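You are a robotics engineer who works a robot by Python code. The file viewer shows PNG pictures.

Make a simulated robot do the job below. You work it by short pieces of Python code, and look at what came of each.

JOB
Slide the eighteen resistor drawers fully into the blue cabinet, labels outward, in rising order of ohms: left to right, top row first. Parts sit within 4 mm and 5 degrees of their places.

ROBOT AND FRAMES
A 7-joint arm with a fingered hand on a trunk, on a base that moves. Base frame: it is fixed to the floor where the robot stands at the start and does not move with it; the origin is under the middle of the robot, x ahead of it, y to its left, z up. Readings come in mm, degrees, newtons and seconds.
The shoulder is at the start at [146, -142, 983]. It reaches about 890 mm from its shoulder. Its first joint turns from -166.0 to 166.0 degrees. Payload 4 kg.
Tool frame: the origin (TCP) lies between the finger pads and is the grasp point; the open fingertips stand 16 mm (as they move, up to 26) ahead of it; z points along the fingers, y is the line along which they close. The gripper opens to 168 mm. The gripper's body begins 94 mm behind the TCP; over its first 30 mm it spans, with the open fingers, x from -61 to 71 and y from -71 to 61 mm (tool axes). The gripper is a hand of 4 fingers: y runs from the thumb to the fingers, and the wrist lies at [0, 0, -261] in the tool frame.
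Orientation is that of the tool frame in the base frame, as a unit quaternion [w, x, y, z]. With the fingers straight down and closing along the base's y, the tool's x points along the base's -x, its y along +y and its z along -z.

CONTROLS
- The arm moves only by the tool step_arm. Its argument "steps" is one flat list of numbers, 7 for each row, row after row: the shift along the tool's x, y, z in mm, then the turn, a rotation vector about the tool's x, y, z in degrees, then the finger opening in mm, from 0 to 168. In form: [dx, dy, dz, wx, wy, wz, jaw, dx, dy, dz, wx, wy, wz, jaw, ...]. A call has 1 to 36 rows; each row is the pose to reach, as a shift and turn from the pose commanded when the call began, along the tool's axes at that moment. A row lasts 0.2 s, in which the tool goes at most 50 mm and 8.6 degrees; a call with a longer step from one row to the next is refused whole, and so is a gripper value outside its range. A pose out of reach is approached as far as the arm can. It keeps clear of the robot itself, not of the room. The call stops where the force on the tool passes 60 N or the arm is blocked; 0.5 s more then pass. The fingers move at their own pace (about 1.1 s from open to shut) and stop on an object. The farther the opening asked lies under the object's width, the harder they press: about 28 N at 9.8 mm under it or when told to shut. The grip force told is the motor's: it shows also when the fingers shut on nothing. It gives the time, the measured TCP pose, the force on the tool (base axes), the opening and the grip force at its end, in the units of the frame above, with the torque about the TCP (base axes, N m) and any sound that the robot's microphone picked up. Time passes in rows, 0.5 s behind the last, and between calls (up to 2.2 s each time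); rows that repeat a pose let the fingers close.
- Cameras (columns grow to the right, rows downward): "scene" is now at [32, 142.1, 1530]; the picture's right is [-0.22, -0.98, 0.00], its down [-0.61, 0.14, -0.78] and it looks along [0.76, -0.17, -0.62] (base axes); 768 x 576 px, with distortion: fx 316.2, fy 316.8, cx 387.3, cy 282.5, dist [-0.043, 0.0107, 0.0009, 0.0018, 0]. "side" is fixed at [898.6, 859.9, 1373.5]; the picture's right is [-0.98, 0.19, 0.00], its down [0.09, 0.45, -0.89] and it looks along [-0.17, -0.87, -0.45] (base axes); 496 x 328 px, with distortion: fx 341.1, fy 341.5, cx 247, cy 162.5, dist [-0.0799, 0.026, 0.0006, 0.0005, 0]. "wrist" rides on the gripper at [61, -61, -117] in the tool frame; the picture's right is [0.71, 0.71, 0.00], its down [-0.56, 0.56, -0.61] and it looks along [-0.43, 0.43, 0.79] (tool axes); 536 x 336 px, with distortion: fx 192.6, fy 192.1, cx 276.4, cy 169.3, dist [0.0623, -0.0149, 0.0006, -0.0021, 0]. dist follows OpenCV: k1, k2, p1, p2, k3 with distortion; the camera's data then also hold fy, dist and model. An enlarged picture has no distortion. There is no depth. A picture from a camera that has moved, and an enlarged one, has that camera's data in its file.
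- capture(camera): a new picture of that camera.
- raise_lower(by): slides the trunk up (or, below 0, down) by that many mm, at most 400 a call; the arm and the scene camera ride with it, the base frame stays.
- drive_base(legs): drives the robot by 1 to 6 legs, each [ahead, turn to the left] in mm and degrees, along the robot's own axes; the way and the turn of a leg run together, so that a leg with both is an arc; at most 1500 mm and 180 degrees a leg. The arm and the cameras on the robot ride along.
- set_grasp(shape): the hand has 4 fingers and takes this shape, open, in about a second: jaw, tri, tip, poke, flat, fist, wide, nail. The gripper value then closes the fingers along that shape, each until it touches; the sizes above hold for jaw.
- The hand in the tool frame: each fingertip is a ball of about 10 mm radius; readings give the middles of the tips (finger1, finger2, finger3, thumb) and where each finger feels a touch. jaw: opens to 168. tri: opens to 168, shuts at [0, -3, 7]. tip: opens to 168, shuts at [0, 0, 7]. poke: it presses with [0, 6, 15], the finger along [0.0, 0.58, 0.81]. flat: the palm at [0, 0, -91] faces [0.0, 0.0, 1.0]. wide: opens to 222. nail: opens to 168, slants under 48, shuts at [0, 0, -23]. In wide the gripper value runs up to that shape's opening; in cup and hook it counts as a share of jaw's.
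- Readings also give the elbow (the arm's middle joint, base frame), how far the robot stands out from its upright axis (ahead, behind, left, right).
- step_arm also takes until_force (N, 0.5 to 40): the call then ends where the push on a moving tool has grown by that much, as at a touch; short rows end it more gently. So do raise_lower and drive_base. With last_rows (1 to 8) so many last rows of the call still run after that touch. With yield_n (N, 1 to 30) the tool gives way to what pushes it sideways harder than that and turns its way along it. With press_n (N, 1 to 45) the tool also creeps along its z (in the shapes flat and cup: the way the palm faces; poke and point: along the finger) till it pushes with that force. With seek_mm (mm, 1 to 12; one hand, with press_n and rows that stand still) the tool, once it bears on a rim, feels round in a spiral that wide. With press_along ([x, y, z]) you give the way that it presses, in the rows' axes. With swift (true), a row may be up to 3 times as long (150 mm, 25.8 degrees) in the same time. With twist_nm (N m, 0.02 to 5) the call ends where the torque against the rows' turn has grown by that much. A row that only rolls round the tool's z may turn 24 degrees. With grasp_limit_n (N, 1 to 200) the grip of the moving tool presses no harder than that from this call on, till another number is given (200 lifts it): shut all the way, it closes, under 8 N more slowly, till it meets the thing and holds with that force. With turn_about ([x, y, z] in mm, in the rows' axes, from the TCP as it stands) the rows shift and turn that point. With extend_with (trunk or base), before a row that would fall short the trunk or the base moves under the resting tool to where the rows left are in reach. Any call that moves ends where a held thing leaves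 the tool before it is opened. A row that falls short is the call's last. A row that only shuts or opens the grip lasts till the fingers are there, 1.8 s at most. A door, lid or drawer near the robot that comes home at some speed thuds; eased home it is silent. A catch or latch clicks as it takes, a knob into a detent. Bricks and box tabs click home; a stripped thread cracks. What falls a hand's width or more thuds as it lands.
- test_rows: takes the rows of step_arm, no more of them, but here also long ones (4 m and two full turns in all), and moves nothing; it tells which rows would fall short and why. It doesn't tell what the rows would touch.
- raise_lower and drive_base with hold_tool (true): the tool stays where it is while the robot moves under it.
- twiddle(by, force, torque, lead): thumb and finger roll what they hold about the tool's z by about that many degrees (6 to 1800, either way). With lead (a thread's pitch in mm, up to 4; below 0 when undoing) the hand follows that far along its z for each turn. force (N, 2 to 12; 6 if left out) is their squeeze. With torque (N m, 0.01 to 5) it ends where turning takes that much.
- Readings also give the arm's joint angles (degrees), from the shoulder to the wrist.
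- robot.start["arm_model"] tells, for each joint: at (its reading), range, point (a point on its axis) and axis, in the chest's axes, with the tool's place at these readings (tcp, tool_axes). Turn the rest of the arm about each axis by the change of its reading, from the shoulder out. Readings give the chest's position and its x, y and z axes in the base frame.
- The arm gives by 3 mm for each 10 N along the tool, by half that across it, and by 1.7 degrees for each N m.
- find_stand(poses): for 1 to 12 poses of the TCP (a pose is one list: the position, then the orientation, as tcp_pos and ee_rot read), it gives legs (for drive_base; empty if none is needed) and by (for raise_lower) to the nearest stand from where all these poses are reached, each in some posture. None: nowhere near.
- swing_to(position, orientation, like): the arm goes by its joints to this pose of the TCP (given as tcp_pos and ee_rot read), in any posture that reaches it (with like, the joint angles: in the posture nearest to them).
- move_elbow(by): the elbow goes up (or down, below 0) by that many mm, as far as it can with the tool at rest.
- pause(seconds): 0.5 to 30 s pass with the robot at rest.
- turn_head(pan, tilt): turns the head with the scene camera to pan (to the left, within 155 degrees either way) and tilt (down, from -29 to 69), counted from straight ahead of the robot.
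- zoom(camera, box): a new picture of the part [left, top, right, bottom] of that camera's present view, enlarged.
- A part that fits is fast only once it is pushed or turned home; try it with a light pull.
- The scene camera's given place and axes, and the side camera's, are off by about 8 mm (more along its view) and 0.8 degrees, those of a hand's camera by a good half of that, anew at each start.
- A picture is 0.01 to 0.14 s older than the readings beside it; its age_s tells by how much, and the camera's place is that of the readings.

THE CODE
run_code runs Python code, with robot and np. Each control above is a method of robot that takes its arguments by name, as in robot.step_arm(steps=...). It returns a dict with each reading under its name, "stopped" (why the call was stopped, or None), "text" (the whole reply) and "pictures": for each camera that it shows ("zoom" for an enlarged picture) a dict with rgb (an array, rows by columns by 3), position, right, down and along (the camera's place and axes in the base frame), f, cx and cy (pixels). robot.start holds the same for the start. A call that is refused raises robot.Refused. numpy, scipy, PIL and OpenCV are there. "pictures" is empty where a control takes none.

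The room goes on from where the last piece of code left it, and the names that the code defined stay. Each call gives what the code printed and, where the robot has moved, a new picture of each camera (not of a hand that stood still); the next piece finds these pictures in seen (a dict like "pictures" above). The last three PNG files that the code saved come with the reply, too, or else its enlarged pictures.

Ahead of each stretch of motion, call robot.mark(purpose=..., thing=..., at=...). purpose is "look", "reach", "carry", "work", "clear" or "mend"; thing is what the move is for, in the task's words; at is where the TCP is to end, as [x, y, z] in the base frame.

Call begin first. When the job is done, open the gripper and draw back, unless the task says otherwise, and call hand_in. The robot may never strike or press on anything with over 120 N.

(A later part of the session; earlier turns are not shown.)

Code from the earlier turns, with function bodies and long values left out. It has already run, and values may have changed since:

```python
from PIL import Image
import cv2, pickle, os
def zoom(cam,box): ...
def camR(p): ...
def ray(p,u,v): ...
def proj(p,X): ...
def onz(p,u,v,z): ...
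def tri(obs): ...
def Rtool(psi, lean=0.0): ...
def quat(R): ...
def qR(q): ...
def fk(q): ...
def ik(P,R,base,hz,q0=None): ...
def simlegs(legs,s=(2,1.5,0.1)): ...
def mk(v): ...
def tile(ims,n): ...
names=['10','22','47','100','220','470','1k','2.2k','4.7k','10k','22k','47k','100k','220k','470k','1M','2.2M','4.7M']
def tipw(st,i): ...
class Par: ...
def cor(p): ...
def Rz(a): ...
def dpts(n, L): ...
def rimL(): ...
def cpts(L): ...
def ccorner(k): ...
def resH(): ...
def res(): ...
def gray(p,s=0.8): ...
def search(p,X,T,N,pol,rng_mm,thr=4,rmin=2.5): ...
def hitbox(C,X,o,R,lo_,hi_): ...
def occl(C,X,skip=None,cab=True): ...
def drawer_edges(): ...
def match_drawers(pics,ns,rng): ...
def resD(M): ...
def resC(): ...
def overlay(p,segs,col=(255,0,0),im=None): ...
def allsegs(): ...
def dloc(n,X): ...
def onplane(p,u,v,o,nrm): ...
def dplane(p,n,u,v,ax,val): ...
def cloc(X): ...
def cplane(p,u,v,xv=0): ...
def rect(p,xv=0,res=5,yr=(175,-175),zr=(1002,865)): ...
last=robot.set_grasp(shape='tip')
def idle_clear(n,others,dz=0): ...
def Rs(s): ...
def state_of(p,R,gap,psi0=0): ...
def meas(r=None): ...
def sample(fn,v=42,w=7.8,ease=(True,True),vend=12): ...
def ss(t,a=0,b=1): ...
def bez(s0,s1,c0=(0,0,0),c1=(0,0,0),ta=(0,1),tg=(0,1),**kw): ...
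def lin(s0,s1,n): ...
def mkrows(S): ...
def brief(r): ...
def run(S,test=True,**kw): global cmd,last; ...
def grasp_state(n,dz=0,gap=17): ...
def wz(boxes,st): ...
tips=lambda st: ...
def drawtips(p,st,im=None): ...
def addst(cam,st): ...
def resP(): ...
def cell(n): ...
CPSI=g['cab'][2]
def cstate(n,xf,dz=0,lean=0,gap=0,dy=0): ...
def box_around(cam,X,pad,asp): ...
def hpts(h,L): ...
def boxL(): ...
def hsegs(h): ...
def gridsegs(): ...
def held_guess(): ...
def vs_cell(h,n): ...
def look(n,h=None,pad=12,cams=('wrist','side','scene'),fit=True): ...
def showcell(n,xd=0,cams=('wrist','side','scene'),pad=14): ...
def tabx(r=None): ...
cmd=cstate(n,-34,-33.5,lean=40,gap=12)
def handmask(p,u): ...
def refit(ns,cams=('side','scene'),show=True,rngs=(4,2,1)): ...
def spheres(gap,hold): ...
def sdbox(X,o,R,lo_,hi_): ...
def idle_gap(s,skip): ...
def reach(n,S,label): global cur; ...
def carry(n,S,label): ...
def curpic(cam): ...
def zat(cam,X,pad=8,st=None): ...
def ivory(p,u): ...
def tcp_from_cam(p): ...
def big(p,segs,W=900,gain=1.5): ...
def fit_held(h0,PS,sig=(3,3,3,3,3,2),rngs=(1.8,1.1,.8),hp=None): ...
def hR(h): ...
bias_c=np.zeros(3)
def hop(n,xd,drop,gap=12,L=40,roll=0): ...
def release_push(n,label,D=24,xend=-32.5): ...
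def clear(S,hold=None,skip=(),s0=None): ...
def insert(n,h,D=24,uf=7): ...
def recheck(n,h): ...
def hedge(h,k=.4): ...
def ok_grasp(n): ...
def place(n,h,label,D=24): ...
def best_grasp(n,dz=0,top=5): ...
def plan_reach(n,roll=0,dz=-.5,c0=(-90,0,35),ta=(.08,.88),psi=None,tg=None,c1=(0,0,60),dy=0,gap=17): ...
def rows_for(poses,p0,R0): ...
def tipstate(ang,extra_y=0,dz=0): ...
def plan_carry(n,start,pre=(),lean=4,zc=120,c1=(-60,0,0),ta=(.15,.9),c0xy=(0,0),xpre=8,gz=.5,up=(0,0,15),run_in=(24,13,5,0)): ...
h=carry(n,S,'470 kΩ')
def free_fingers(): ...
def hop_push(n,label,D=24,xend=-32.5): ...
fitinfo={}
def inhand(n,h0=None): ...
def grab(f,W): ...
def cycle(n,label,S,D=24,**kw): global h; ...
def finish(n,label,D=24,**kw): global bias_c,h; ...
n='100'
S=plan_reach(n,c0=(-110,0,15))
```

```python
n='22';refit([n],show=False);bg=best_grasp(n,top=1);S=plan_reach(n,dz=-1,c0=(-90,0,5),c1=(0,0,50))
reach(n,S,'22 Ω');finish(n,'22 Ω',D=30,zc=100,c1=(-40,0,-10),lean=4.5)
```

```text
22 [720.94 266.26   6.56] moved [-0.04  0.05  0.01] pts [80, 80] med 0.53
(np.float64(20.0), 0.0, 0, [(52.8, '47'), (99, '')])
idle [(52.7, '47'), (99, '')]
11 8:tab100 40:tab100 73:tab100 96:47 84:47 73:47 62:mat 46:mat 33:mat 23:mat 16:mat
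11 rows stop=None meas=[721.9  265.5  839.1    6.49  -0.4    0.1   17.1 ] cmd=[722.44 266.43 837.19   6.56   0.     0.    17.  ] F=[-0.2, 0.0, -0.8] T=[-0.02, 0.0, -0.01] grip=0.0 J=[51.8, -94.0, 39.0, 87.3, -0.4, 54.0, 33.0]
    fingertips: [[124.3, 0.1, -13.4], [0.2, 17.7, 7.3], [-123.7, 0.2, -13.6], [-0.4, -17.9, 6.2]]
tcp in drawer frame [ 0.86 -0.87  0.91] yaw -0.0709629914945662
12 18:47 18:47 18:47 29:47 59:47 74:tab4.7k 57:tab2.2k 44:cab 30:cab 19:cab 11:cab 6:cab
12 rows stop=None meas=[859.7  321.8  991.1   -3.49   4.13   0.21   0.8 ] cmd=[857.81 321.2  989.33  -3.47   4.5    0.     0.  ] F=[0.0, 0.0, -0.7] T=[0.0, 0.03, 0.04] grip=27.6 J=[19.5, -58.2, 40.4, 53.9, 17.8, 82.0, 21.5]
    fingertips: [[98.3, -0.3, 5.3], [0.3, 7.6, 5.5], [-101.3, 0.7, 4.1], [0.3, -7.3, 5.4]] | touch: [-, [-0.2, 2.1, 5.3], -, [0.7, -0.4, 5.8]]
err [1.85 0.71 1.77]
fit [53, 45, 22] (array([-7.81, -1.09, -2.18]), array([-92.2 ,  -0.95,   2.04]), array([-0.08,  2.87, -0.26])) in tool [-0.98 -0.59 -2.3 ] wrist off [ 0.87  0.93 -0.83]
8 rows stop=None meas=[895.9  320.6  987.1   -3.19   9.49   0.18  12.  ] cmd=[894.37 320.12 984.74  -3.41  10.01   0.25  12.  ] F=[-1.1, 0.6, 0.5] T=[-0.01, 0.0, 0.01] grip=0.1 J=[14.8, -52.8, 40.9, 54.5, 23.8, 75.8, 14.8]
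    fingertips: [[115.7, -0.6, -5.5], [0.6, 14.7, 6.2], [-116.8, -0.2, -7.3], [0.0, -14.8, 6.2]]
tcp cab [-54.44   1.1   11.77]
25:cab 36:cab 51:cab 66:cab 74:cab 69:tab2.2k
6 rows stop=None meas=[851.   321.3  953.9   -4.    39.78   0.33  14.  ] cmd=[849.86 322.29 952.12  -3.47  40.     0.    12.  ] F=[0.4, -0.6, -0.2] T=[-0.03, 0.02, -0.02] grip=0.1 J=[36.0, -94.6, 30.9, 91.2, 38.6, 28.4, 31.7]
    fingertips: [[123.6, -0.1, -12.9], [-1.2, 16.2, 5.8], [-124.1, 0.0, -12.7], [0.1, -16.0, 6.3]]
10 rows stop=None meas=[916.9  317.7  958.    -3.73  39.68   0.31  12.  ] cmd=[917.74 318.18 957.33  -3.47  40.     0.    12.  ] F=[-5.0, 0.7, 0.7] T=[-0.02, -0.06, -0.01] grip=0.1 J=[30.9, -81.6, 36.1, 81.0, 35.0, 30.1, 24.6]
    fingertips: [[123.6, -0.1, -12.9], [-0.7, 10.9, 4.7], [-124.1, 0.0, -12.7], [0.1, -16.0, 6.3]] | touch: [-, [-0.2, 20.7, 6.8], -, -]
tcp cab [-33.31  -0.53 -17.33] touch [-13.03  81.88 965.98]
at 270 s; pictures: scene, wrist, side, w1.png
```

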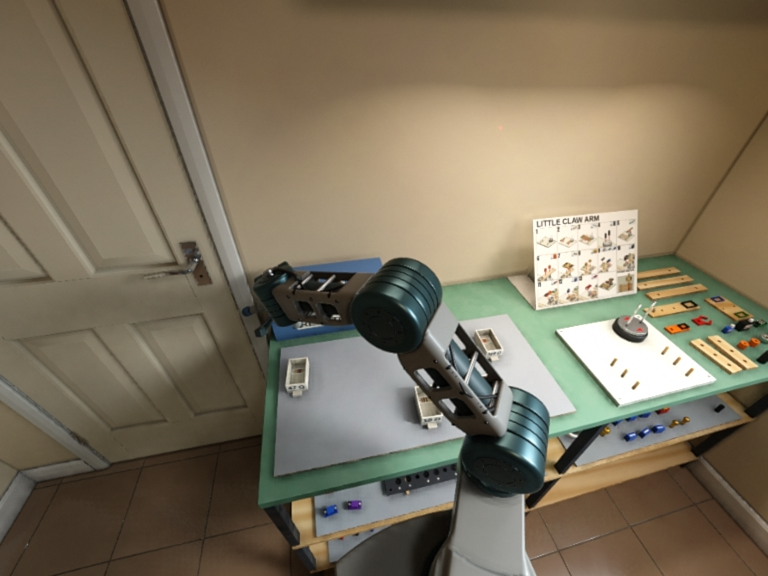

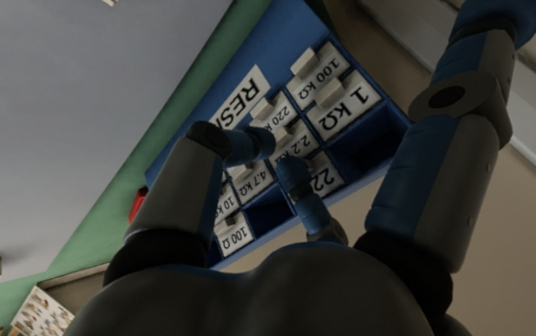

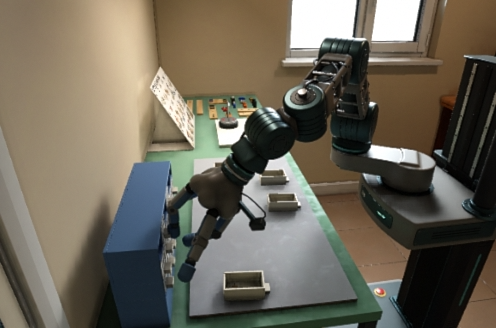

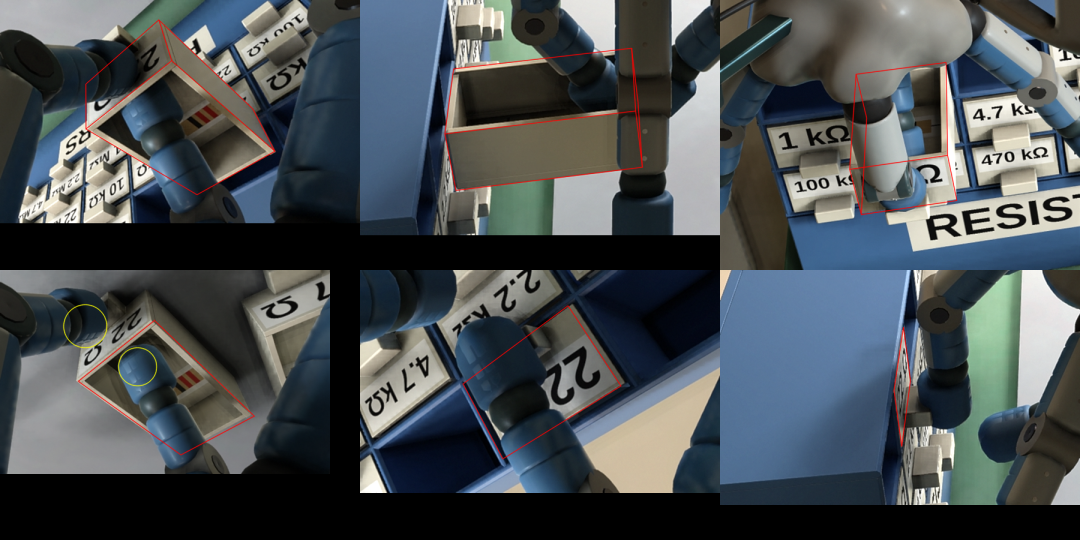

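```python
cmd[2]+=1.0
n='47';refit([n],show=False);S=plan_reach(n,dz=-.5,c0=(-85,0,5),c1=(0,0,45))
reach(n,S,'47 Ω');finish(n,'47 Ω',D=30,zc=95,c1=(-35,5,-12),lean=4.5)
```

```text
47 [757.17 351.22  -8.17] moved [ 0.02 -0.15  0.05] pts [80, 61] med 0.3
idle [(99, ''), (99, '')]
11 8:tab22 37:tab22 65:tab22 81:tab22 92:tab22 80:mat 62:mat 46:mat 33:mat 23:mat 16:mat
11 rows stop=None meas=[759.5  353.2  836.2   -8.51  -0.02   0.32  17.6 ] cmd=[758.66 351.01 837.69  -8.17   0.     0.    17.  ] F=[-0.8, -0.8, 0.0] T=[-0.02, 0.01, -0.02] grip=0.0 J=[31.2, -77.7, 44.5, 78.4, -0.5, 57.0, 52.4]
    fingertips: [[123.6, -0.1, -12.9], [0.2, 18.3, 7.3], [-124.1, 0.0, -12.7], [-0.4, -18.2, 6.6]]
tcp in drawer frame [ 2.02  2.29 -1.99] yaw -0.3440890140012076
12 104:tab100k 99:tab100k 94:tab100k 90:tab100k 79:tab2.2k 62:tab2.2k 46:tab22 33:tab22 25:tab22 19:tab22 11:cab 6:cab
12 rows stop=None meas=[853.2  267.3  989.    -3.58   4.13   0.21   0.5 ] cmd=[854.59 268.11 989.33  -3.47   4.5    0.     0.  ] F=[-0.2, -0.6, 0.0] T=[0.0, 0.0, 0.0] grip=28.2 J=[25.5, -59.4, 34.1, 64.1, 10.7, 78.1, 23.9]
    fingertips: [[99.4, -0.3, 3.7], [0.2, 7.6, 6.8], [-97.3, 0.2, 5.2], [0.4, -7.0, 5.1]] | touch: [-, [-0.1, 1.7, 6.6], -, [0.3, -1.3, 5.1]]
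err [-1.34 -0.89 -0.33]
fit [53, 44, 40] (array([-9.29, -1.34,  3.9 ]), array([-93.75,  -1.32,   1.36]), array([-0.02, -1.72, -0.24])) in tool [-1.95 -0.12 -3.71] wrist off [-0.06  0.81 -1.12]
8 rows stop=None meas=[894.2  265.8  985.    -3.43   5.26   0.4   11.9 ] cmd=[893.73 266.68 984.69  -3.46   5.42   0.24  12.  ] F=[-0.7, -0.5, 0.4] T=[0.0, 0.0, 0.01] grip=0.0 J=[20.0, -50.6, 39.2, 56.7, 11.9, 79.1, 19.3]
    fingertips: [[117.4, 0.2, -7.2], [0.3, 15.1, 5.8], [-115.8, -0.1, -5.4], [-0.2, -15.0, 5.7]]
tcp cab [-52.83   1.7    9.67]
23:cab 36:cab 51:cab 66:cab 74:cab 69:tab4.7k
6 rows stop=None meas=[845.6  266.4  951.4   -3.42  39.61  -0.06  11.8 ] cmd=[846.51 266.99 952.12  -3.47  40.     0.    12.  ] F=[-0.6, 0.4, 0.7] T=[0.03, -0.06, -0.01] grip=0.1 J=[41.7, -95.3, 24.9, 100.7, 34.5, 24.1, 31.2]
    fingertips: [[123.4, -0.3, -12.5], [0.3, 15.1, 5.8], [-124.3, 0.2, -11.4], [-0.2, -14.7, 7.2]]
10 rows stop=None meas=[913.3  262.4  955.8   -3.42  39.61  -0.06  11.8 ] cmd=[914.39 262.88 957.33  -3.47  40.     0.    12.  ] F=[-4.7, -0.3, 0.8] T=[-0.04, -0.08, 0.02] grip=0.1 J=[36.5, -82.1, 31.0, 89.2, 30.8, 26.3, 23.9]
    fingertips: [[123.4, -0.3, -12.5], [-0.2, 11.1, 3.3], [-124.3, 0.2, -11.4], [-0.2, -14.7, 7.2]] | touch: [-, [0.1, 21.1, 5.6], -, -]
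tcp cab [-33.55  -0.54 -19.53] touch [-13.73  26.82 964.94]
at 286 s; pictures: scene, wrist, side, w1.png
```

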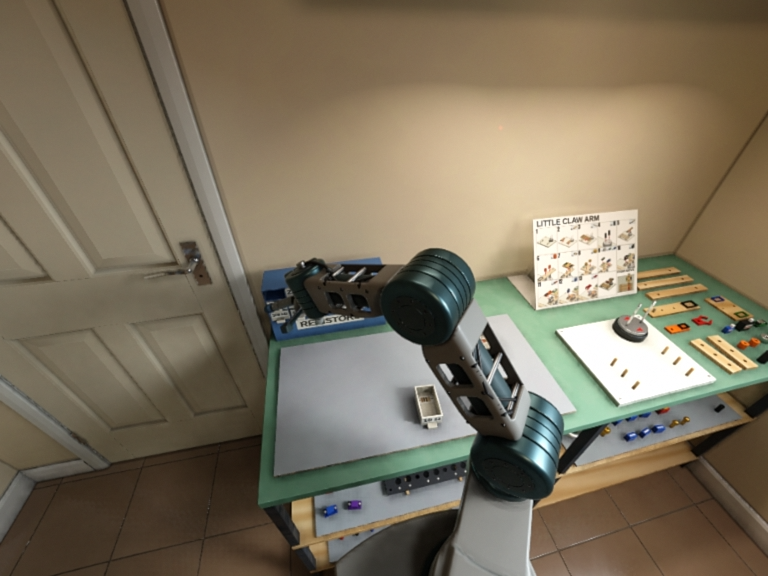

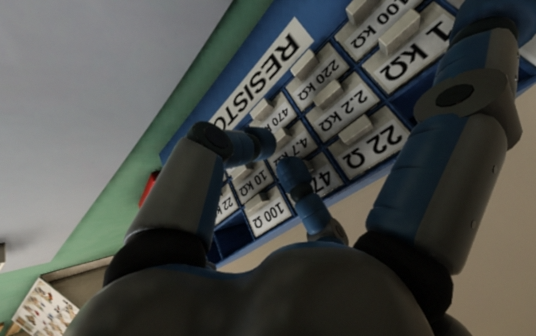

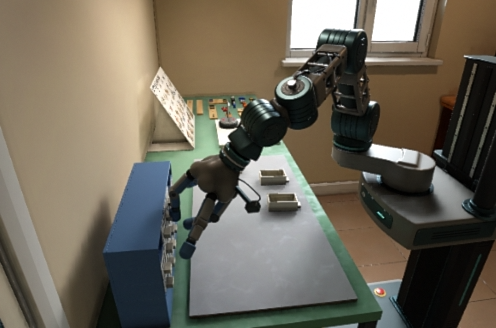

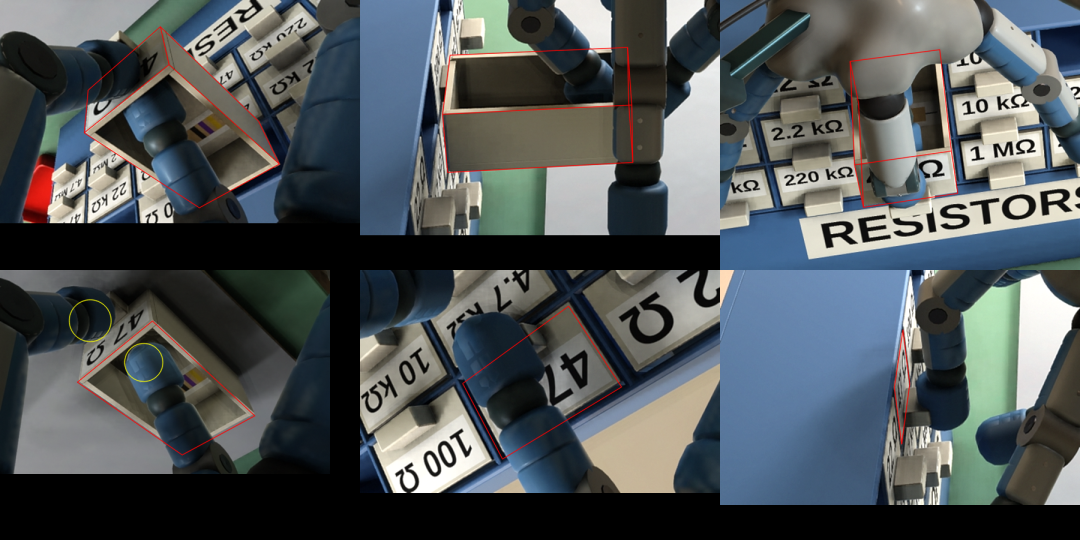

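```python
cmd[2]-=.6
n='10';refit([n],show=False);bg=best_grasp(n,top=1);S=plan_reach(n,roll=-2.5,c0=(-110,0,10))
reach(n,S,'10 Ω');finish(n,'10 Ω',D=30,zc=120,c1=(-55,-20,-5),lean=4.5)
```

```text
10 [586.46  54.76  -8.44] moved [ 0.07 -0.09  0.03] pts [80, 80] med 0.74
(np.float64(19.55), -3.0, 0, [(99, ''), (20.2, '470')])
idle [(99, ''), (19.2, '470')]
15 8:tab47 39:tab47 74:tab47 104:tab100 120:mat 114:mat 107:mat 99:mat 88:mat 70:470 52:470 37:470 25:470 15:470 9:470
15 rows stop=None meas=[585.5   56.5  837.8   -8.6   -0.23  -2.37  16.9 ] cmd=[587.94  54.54 837.69  -8.44   0.    -2.5   17.  ] F=[-0.1, -0.3, -1.0] T=[-0.03, -0.01, 0.03] grip=0.0 J=[70.3, -96.1, 10.3, 134.0, 2.4, 37.1, 30.1]
    fingertips: [[123.4, -0.3, -12.5], [0.5, 17.6, 7.6], [-124.3, 0.2, -11.4], [-0.6, -18.1, 7.4]]
tcp in drawer frame [-1.2   1.58 -0.39] yaw -0.16371946099183
18 9:470 16:470 29:470 59:470 94:470 128:470 161:470 157:tab10k 136:tab4.7k 114:tab47 91:tab22 68:tab22 48:tab22 33:tab22 26:tab22 19:cab 11:cab 6:cab
18 rows stop=None meas=[861.9  379.   992.3   -3.65   4.29  -2.14   1.8 ] cmd=[861.26 378.21 989.33  -3.47   4.5   -2.5    0.  ] F=[0.0, 0.9, -0.1] T=[-0.03, 0.03, -0.02] grip=27.7 J=[-6.4, -34.8, 39.0, 56.2, 32.8, 81.7, 9.4]
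    fingertips: [[96.8, 0.8, 5.2], [-0.2, 7.8, 5.9], [-97.4, -0.3, 4.9], [0.3, -6.3, 5.5]] | touch: [-, [0.1, 1.8, 5.0], -, [0.0, -1.6, 4.6]]
err [0.59 0.83 2.97]
fit [57, 46, 16] (array([-8.33, -0.14, -0.92]), array([-92.77,   0.61,   2.17]), array([-0.51,  2.1 ,  0.16])) in tool [-1.42 -0.18 -1.15] wrist off [ 1.87 -0.34 -0.63]
8 rows stop=None meas=[898.3  375.1  986.8   -3.14   8.83  -2.52  12.1 ] cmd=[898.45 375.7  984.96  -2.94   9.23  -2.71  12.  ] F=[-1.1, 0.8, 0.8] T=[0.0, -0.03, 0.0] grip=0.0 J=[-13.3, -25.1, 41.5, 53.7, 36.2, 77.2, 2.7]
    fingertips: [[121.0, -0.2, -9.2], [-0.1, 15.1, 6.1], [-120.3, 0.2, -8.9], [0.3, -15.5, 6.2]]
tcp cab [-55.34   0.24  11.47]
25:cab 36:cab 51:cab 66:cab 74:cab 69:tab1k
6 rows stop=None meas=[852.7  375.7  954.5   -3.82  39.46   0.08  14.1 ] cmd=[853.21 377.59 952.12  -3.47  40.    -0.    12.  ] F=[-0.6, 0.1, -0.3] T=[-0.01, 0.0, -0.01] grip=0.0 J=[4.0, -64.2, 22.3, 104.8, 38.0, 25.2, 35.9]
    fingertips: [[123.8, 0.2, -12.2], [-0.1, 15.1, 6.1], [-123.8, -0.2, -13.3], [-0.5, -15.7, 6.1]]
10 rows stop=None meas=[921.1  374.1  957.9   -3.69  39.46   0.2   12.5 ] cmd=[921.09 373.48 957.33  -3.47  40.     0.    12.  ] F=[-4.8, 0.2, 1.3] T=[0.01, -0.02, -0.03] grip=0.1 J=[2.5, -53.7, 29.7, 91.9, 34.1, 26.9, 27.5]
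    fingertips: [[123.8, 0.2, -12.2], [-0.2, 11.0, 5.5], [-123.8, -0.2, -13.3], [-0.5, -15.7, 6.1]] | touch: [-, [0.7, 20.9, 6.9], -, -]
tcp cab [-32.52   0.62 -17.43] touch [-12.   139.33 965.86]
at 301 s; pictures: scene, wrist, side, w1.png
```

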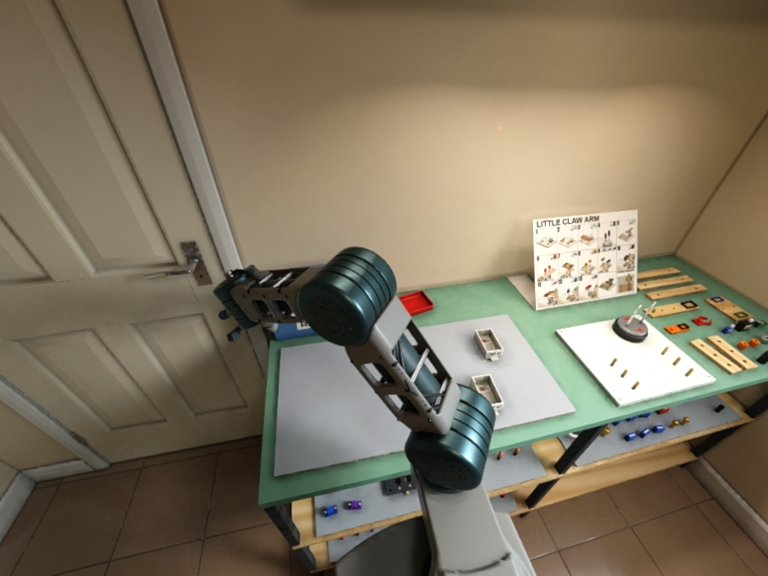

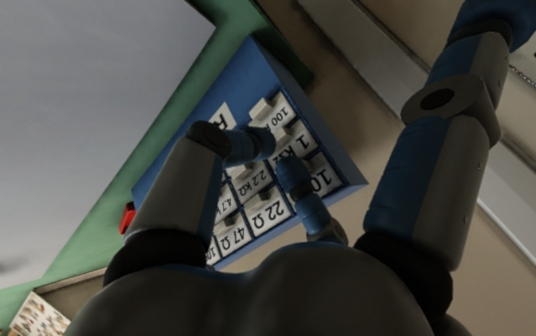

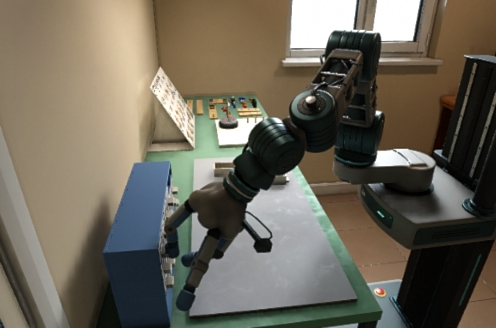

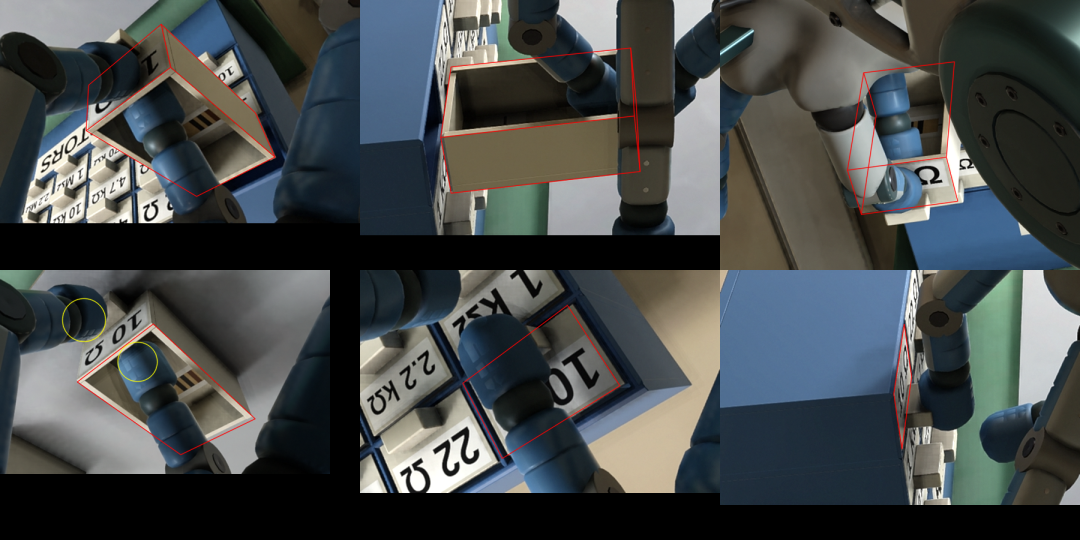

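```python
n='220';refit([n,'470'],show=False);bg=best_grasp(n,top=1);S=plan_reach(n,c0=(-120,0,10))
reach(n,S,'220 Ω');finish(n,'220 Ω',D=30,zc=120,c1=(-50,-20,-5),lean=4.5)
```

```text
220 [ 718.41 -188.07   -6.12] moved [-0.11 -0.03  0.01] pts [56, 80] med 0.23
470 [574.41 -99.21  -6.73] moved [-0.13  1.2  -0.66] pts [15, 64] med 0.36
(np.float64(20.0), 0.0, 0, [(72.6, '470'), (99, '')])
idle [(72.6, '470'), (99, '')]
20 8:tab10 35:tab10 54:tab22 70:tab47 83:tab47 91:tab100 103:tab100 110:cab 111:mat 106:mat 101:mat 95:mat 79:470 71:470 64:470 60:mat 46:mat 33:mat 23:mat 16:mat
20 rows stop=None meas=[ 718.1  -187.2   836.3    -6.08   -0.24   -0.09   16.7 ] cmd=[ 719.9  -188.23  837.69   -6.12    0.      0.     17.  ] F=[0.1, 0.5, 0.4] T=[0.02, 0.06, -0.03] grip=0.1 J=[56.4, -34.1, 28.9, 105.4, 0.0, 46.0, -19.3]
    fingertips: [[124.4, 0.4, -12.9], [0.3, 17.7, 7.1], [-123.8, -0.2, -13.3], [-0.6, -18.9, 7.2]]
tcp in drawer frame [-0.4   0.83 -1.89] yaw 0.04767868345461679
17 52:470 57:470 61:470 70:470 79:470 93:470 108:470 113:cab 86:tab47k 66:tab47k 59:tab47k 52:tab22k 41:tab100 26:tab100 19:cab 11:cab 6:cab
17 rows stop=None meas=[847.7  156.   988.5   -3.74   4.21   0.14   1.5 ] cmd=[847.83 156.49 989.33  -3.47   4.5    0.     0.  ] F=[-0.8, 0.0, -0.3] T=[0.04, 0.02, -0.01] grip=27.5 J=[21.6, -40.2, 19.9, 86.4, 3.8, 69.7, 15.6]
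    fingertips: [[98.4, -0.1, 5.2], [0.0, 7.7, 6.1], [-98.6, -0.5, 4.7], [0.0, -6.9, 5.0]] | touch: [-, [0.1, 1.6, 4.8], -, [-0.1, -0.8, 4.8]]
err [-0.1  -0.5  -0.83]
fit [55, 44, 29] (array([-9.96, -1.1 , -3.04]), array([-94.36,  -0.73,   0.96]), array([-0.24,  2.72, -0.22])) in tool [-0.75 -0.72 -3.84] wrist off [ 1.97 -1.21 -2.34]
8 rows stop=None meas=[886.4  154.6  986.1   -3.22   9.72   0.6   11.9 ] cmd=[886.55 154.64 984.98  -3.24   9.86   0.2   12.  ] F=[0.2, -0.4, 0.6] T=[0.0, -0.02, 0.0] grip=0.0 J=[20.8, -38.8, 22.9, 83.2, 5.8, 64.3, 12.8]
    fingertips: [[116.2, 0.2, -7.3], [-0.5, 14.3, 6.0], [-116.8, -1.1, -6.4], [0.1, -13.3, 5.5]]
tcp cab [-53.89   1.03  10.77]
24:cab 36:cab 51:cab 66:cab 74:cab 69:tab22k
6 rows stop=None meas=[838.8  153.7  951.    -4.03  39.71   0.42  12.7 ] cmd=[839.81 156.39 952.12  -3.47  40.     0.    12.  ] F=[0.1, -0.2, -1.0] T=[0.01, 0.04, 0.02] grip=0.0 J=[28.3, -65.0, 3.0, 130.7, 23.2, 11.8, 25.6]
    fingertips: [[123.5, 0.5, -13.5], [-0.5, 15.5, 5.6], [-123.6, -0.1, -12.2], [0.2, -14.3, 6.8]]
10 rows stop=None meas=[905.5  151.5  956.9   -3.96  39.6    0.48  11.8 ] cmd=[907.69 152.28 957.33  -3.47  40.     0.    12.  ] F=[-3.3, 0.0, 0.1] T=[-0.02, -0.02, 0.01] grip=0.0 J=[27.0, -55.6, 12.9, 115.9, 18.6, 14.6, 18.7]
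    fingertips: [[123.5, 0.5, -13.5], [0.0, 11.7, 5.0], [-123.6, -0.1, -12.2], [0.2, -14.3, 6.8]] | touch: [-, [-0.6, 22.5, 6.4], -, -]
tcp cab [-34.63  -0.91 -18.43] touch [-13.22 -85.18 966.31]
at 318 s; pictures: scene, wrist, side, w1.png
```

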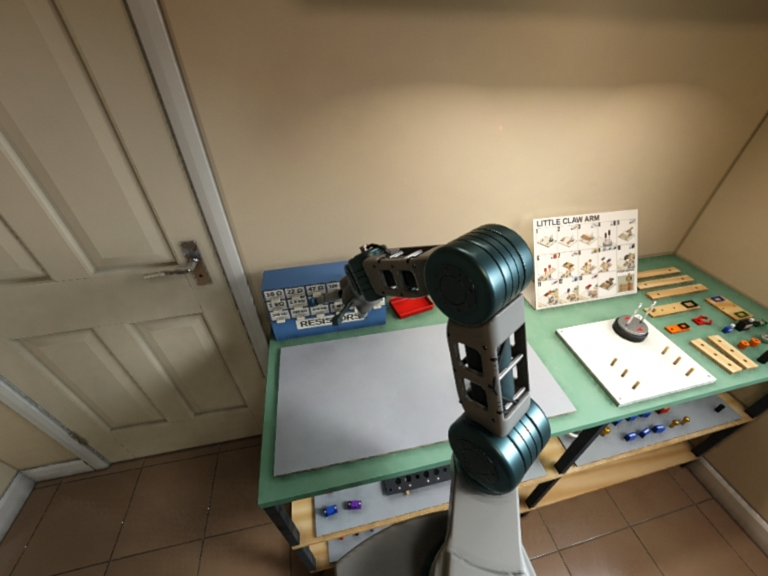

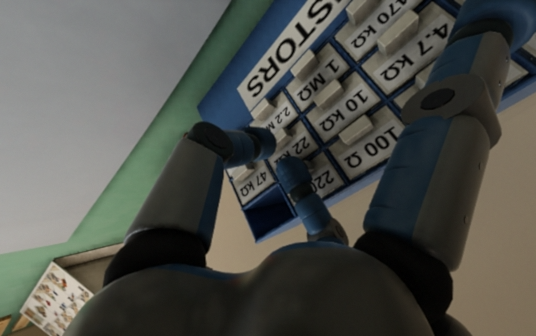

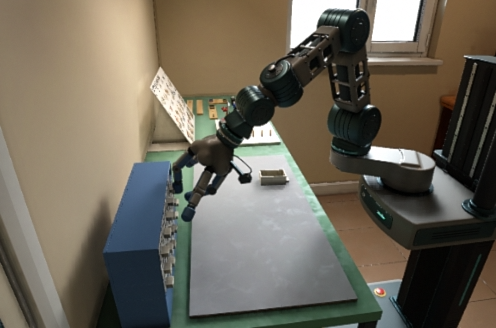

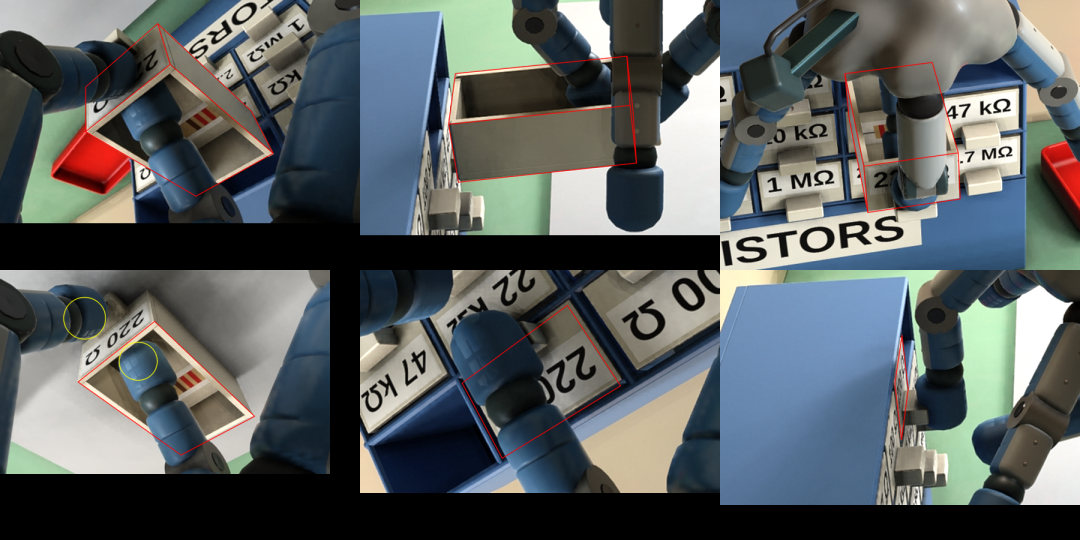

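```python
n='470';S=plan_reach(n,dz=0,c0=(-110,0,10))
reach(n,S,'470 Ω');finish(n,'470 Ω',D=30,zc=120,c1=(-55,-10,-5),lean=4.5)
```

```text
idle [(99, ''), (99, '')]
16 8:tab220 37:tab220 72:tab220 106:tab47k 122:mat 117:mat 111:mat 105:mat 97:mat 87:mat 75:mat 61:mat 47:mat 34:mat 24:mat 17:mat
16 rows stop=None meas=[ 575.6  -100.2   838.     -6.97   -0.17    0.15   16.4 ] cmd=[575.9  -99.38 838.19  -6.73   0.     0.    17.  ] F=[-0.7, 0.0, 0.3] T=[-0.03, 0.0, -0.02] grip=0.1 J=[75.9, -66.1, 8.6, 136.6, -0.2, 35.1, -5.6]
    fingertips: [[123.5, 0.5, -13.5], [0.1, 17.6, 7.2], [-123.6, -0.1, -12.2], [-0.1, -18.0, 7.3]]
tcp in drawer frame [ 1.29 -0.85 -0.19] yaw -0.23786876626088027
16 311:cab 311:cab 307:tab4.7M 287:tab4.7M 256:tab4.7M 220:tab47k 183:tab47k 147:tab47k 112:tab47k 82:tab47k 61:tab47k 41:tab220 27:tab220 19:cab 11:cab 6:cab
16 rows stop=None meas=[844.1   98.3  988.2   -3.65   4.21   0.13   1.5 ] cmd=[844.41 100.02 989.33  -3.47   4.5    0.     0.  ] F=[-0.3, 0.1, -0.5] T=[0.0, 0.05, -0.03] grip=27.6 J=[37.3, -52.7, 23.4, 81.2, 3.4, 71.1, 12.7]
    fingertips: [[97.4, -0.2, 5.1], [-0.7, 8.4, 5.9], [-97.0, 0.2, 4.5], [-0.2, -6.5, 5.5]] | touch: [-, [-0.4, 2.3, 4.4], -, [0.1, -1.0, 4.5]]
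err [-0.2  -1.73 -1.13]
fit [58, 47, 25] (array([-9.55, -1.4 , -2.31]), array([-94.02,  -1.17,  -0.28]), array([-0.14,  1.37, -0.43])) in tool [ 1.28 -0.73 -2.9 ] wrist off [-0.17 -0.88 -2.  ]
8 rows stop=None meas=[882.1   97.9  983.5   -3.59   8.27   0.26  12.5 ] cmd=[883.05  98.06 986.06  -3.36   8.51   0.42  12.  ] F=[-0.4, 0.5, 0.1] T=[-0.02, 0.03, -0.02] grip=0.0 J=[35.2, -49.6, 27.1, 76.7, 4.8, 68.1, 10.3]
    fingertips: [[118.8, -0.3, -9.0], [-0.4, 14.5, 5.7], [-118.3, -0.5, -8.0], [0.4, -14.5, 5.8]]
tcp cab [-54.75  -0.43   8.17]
24:cab 36:cab 51:cab 66:cab 74:cab 69:tab47k
6 rows stop=None meas=[835.    99.9  952.4   -3.66  39.69   0.11  12.6 ] cmd=[836.46 101.09 952.12  -3.47  40.     0.    12.  ] F=[0.6, 1.1, 0.2] T=[0.0, 0.04, 0.0] grip=0.1 J=[48.5, -79.1, 7.8, 124.0, 19.7, 12.1, 20.8]
    fingertips: [[124.2, 0.7, -13.7], [-0.2, 15.0, 6.9], [-123.2, -0.4, -13.4], [0.4, -14.5, 5.8]]
10 rows stop=None meas=[903.1   96.2  956.8   -3.55  39.51   0.07  12.5 ] cmd=[904.34  96.98 957.33  -3.47  40.     0.    12.  ] F=[-3.6, 1.2, 1.1] T=[-0.01, -0.09, 0.0] grip=0.1 J=[44.5, -68.4, 16.7, 110.2, 15.8, 15.5, 15.0]
    fingertips: [[124.2, 0.7, -13.7], [0.8, 12.6, 5.1], [-123.2, -0.4, -13.4], [0.4, -14.5, 5.8]] | touch: [-, [0.3, 22.2, 8.2], -, -]
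tcp cab [-33.69  -0.85 -18.53] touch [ -11.34 -139.52  964.6 ]
at 334 s; pictures: scene, wrist, side, w1.png
```

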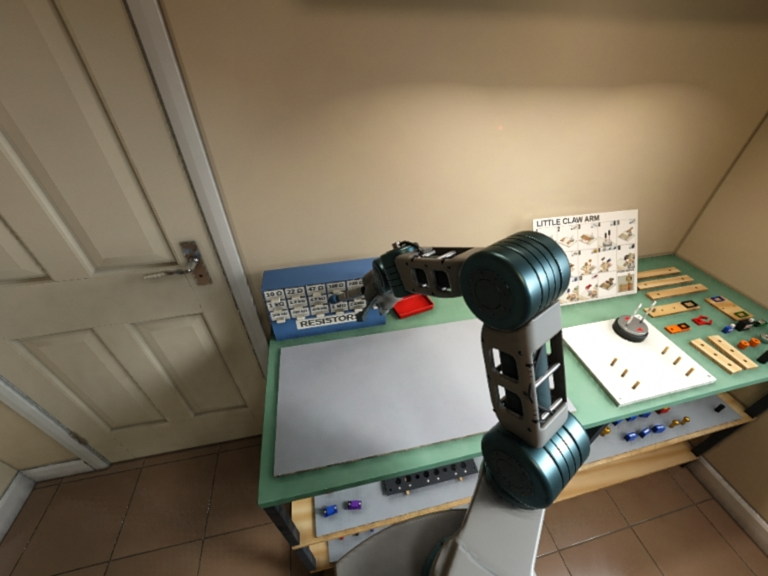

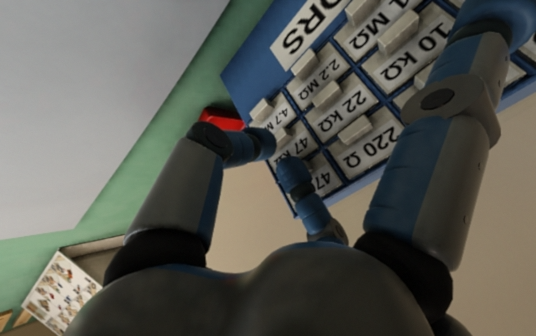

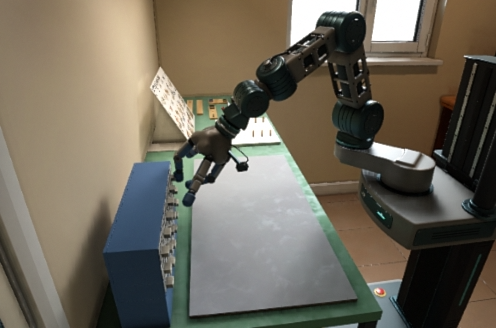

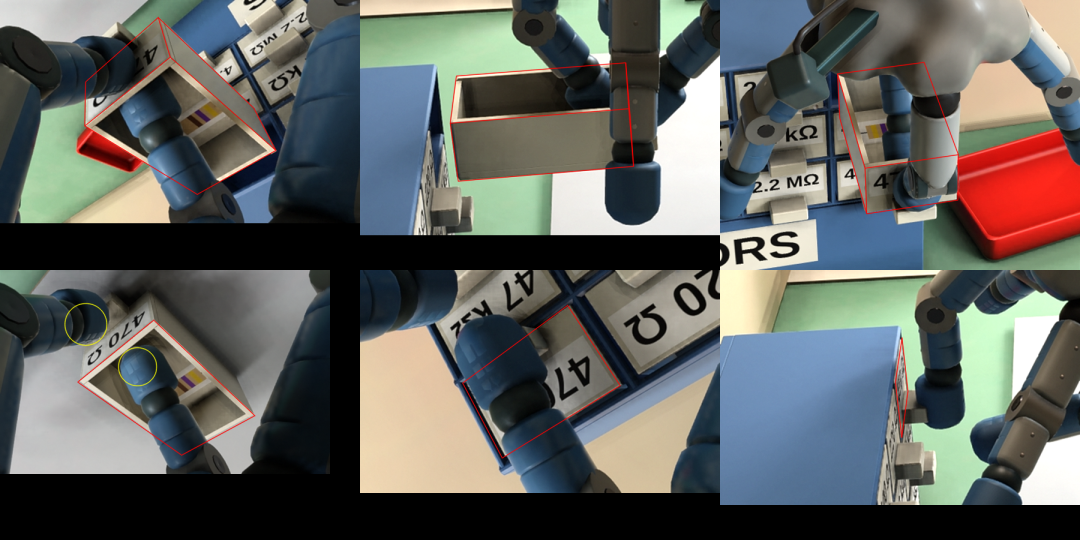

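```python
t=np.array([690,-90,1060,CPSI,0,0,168.])
S=bez(cmd,t,c0=(-100,5,15),c1=(15,50,-30),ta=(.15,1),tg=(.25,.9));print(clear(S))
robot.mark(purpose='clear',thing='the blue cabinet',at=[690,-90,1060]);r=run(S)
fronts=[cpts(cell(m)+np.array([[0,25,14.8],[0,-25,14.8],[0,-25,-17.2],[0,25,-17.2],[0,25,14.8]])) for m in names]
tabs=[cpts(cell(m)+np.array([[-12.5,11,-8],[-12.5,-11,-8],[-12.5,-11,-16],[-12.5,11,-16],[-12.5,11,-8]])) for m in names]
X=np.vstack(fronts);ps=zat('scene',X,6)
pd=[zat('side',np.vstack([tabs[i] for i in range(18) if i%6 in cols]),5) for cols in ((0,1,2),(3,4,5))]
Image.fromarray(big(ps,fronts,1100,1.1)[130:700]).save('w1.png')
Image.fromarray(tile([big(p,tabs,900,1.2)[:,250:650] for p in pd],2)).save('w2.png')
```

```text
4:tab470 29:tab470 62:tab470 95:tab470 119:cab 141:cab 163:cab 183:cab 199:cab 211:cab
10 rows stop=None meas=[ 687.6   -90.2  1058.4    -3.4    -0.01    0.32  167.3 ] cmd=[ 690.    -90.   1060.     -3.47    0.      0.    168.  ] F=[0.2, 0.4, 0.2] T=[0.04, 0.04, 0.06] grip=0.1 J=[62.9, -55.1, 3.8, 93.4, -2.0, 83.0, -5.3]
    fingertips: [[124.2, 0.7, -13.7], [-0.2, 93.2, 6.6], [-123.2, -0.4, -13.4], [0.3, -92.9, 7.1]]
at 337 s; pictures: scene, wrist, side, w1.png, w2.png
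```

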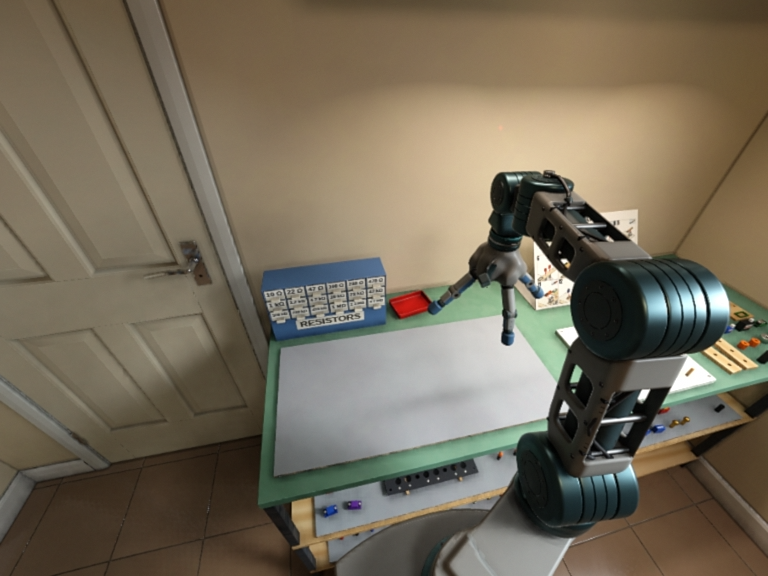

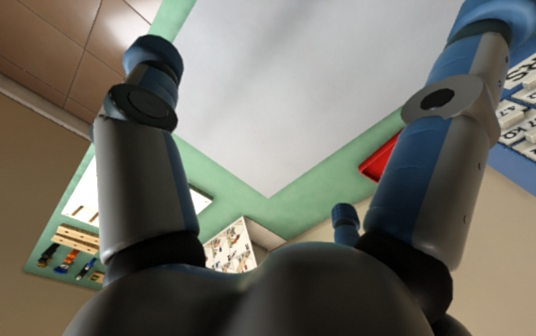

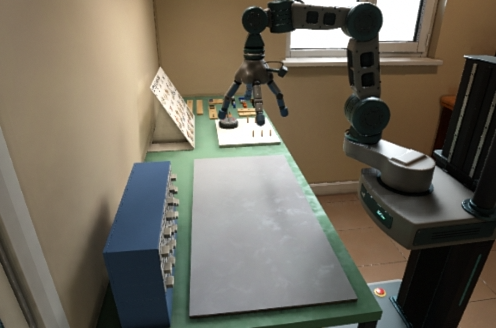

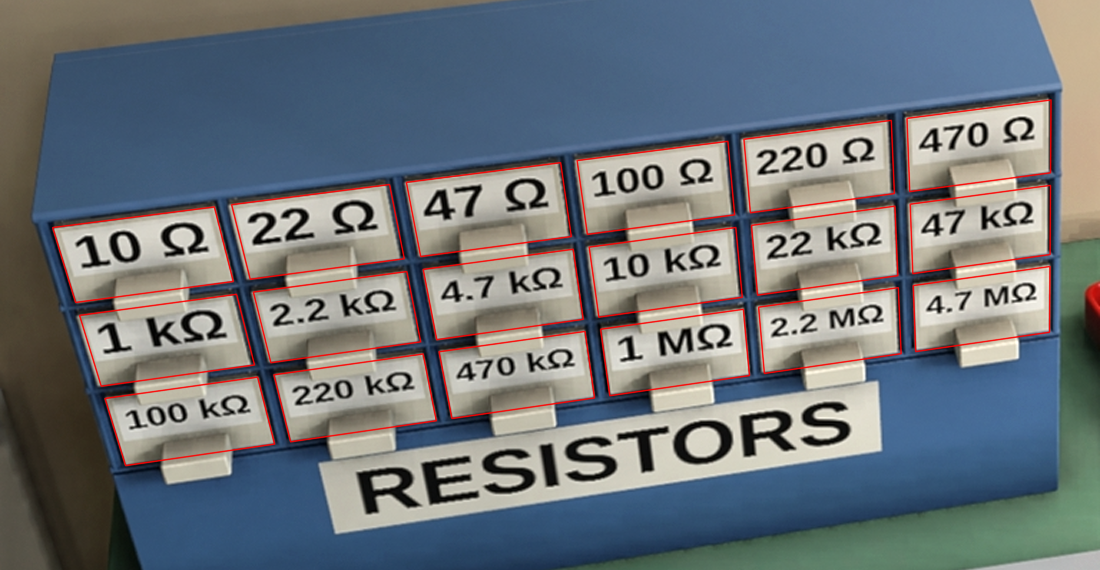

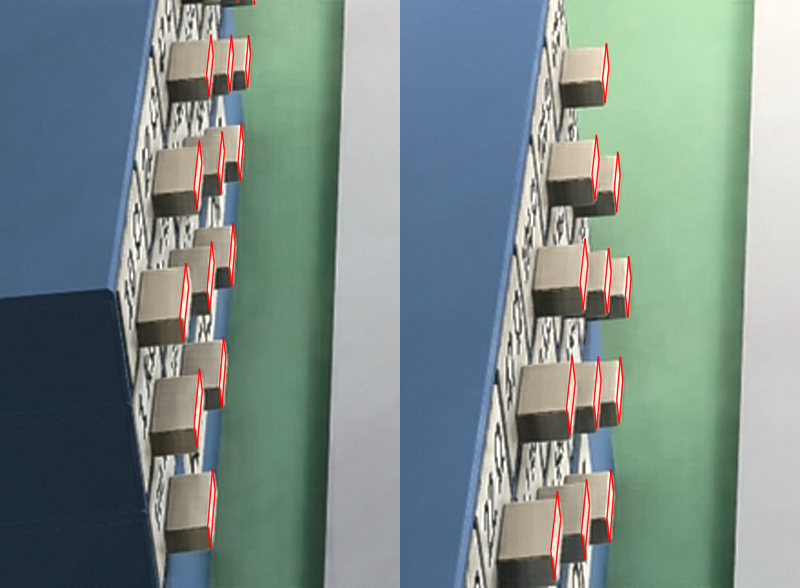

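Request:
hand_in()

```text
Handed in.
```

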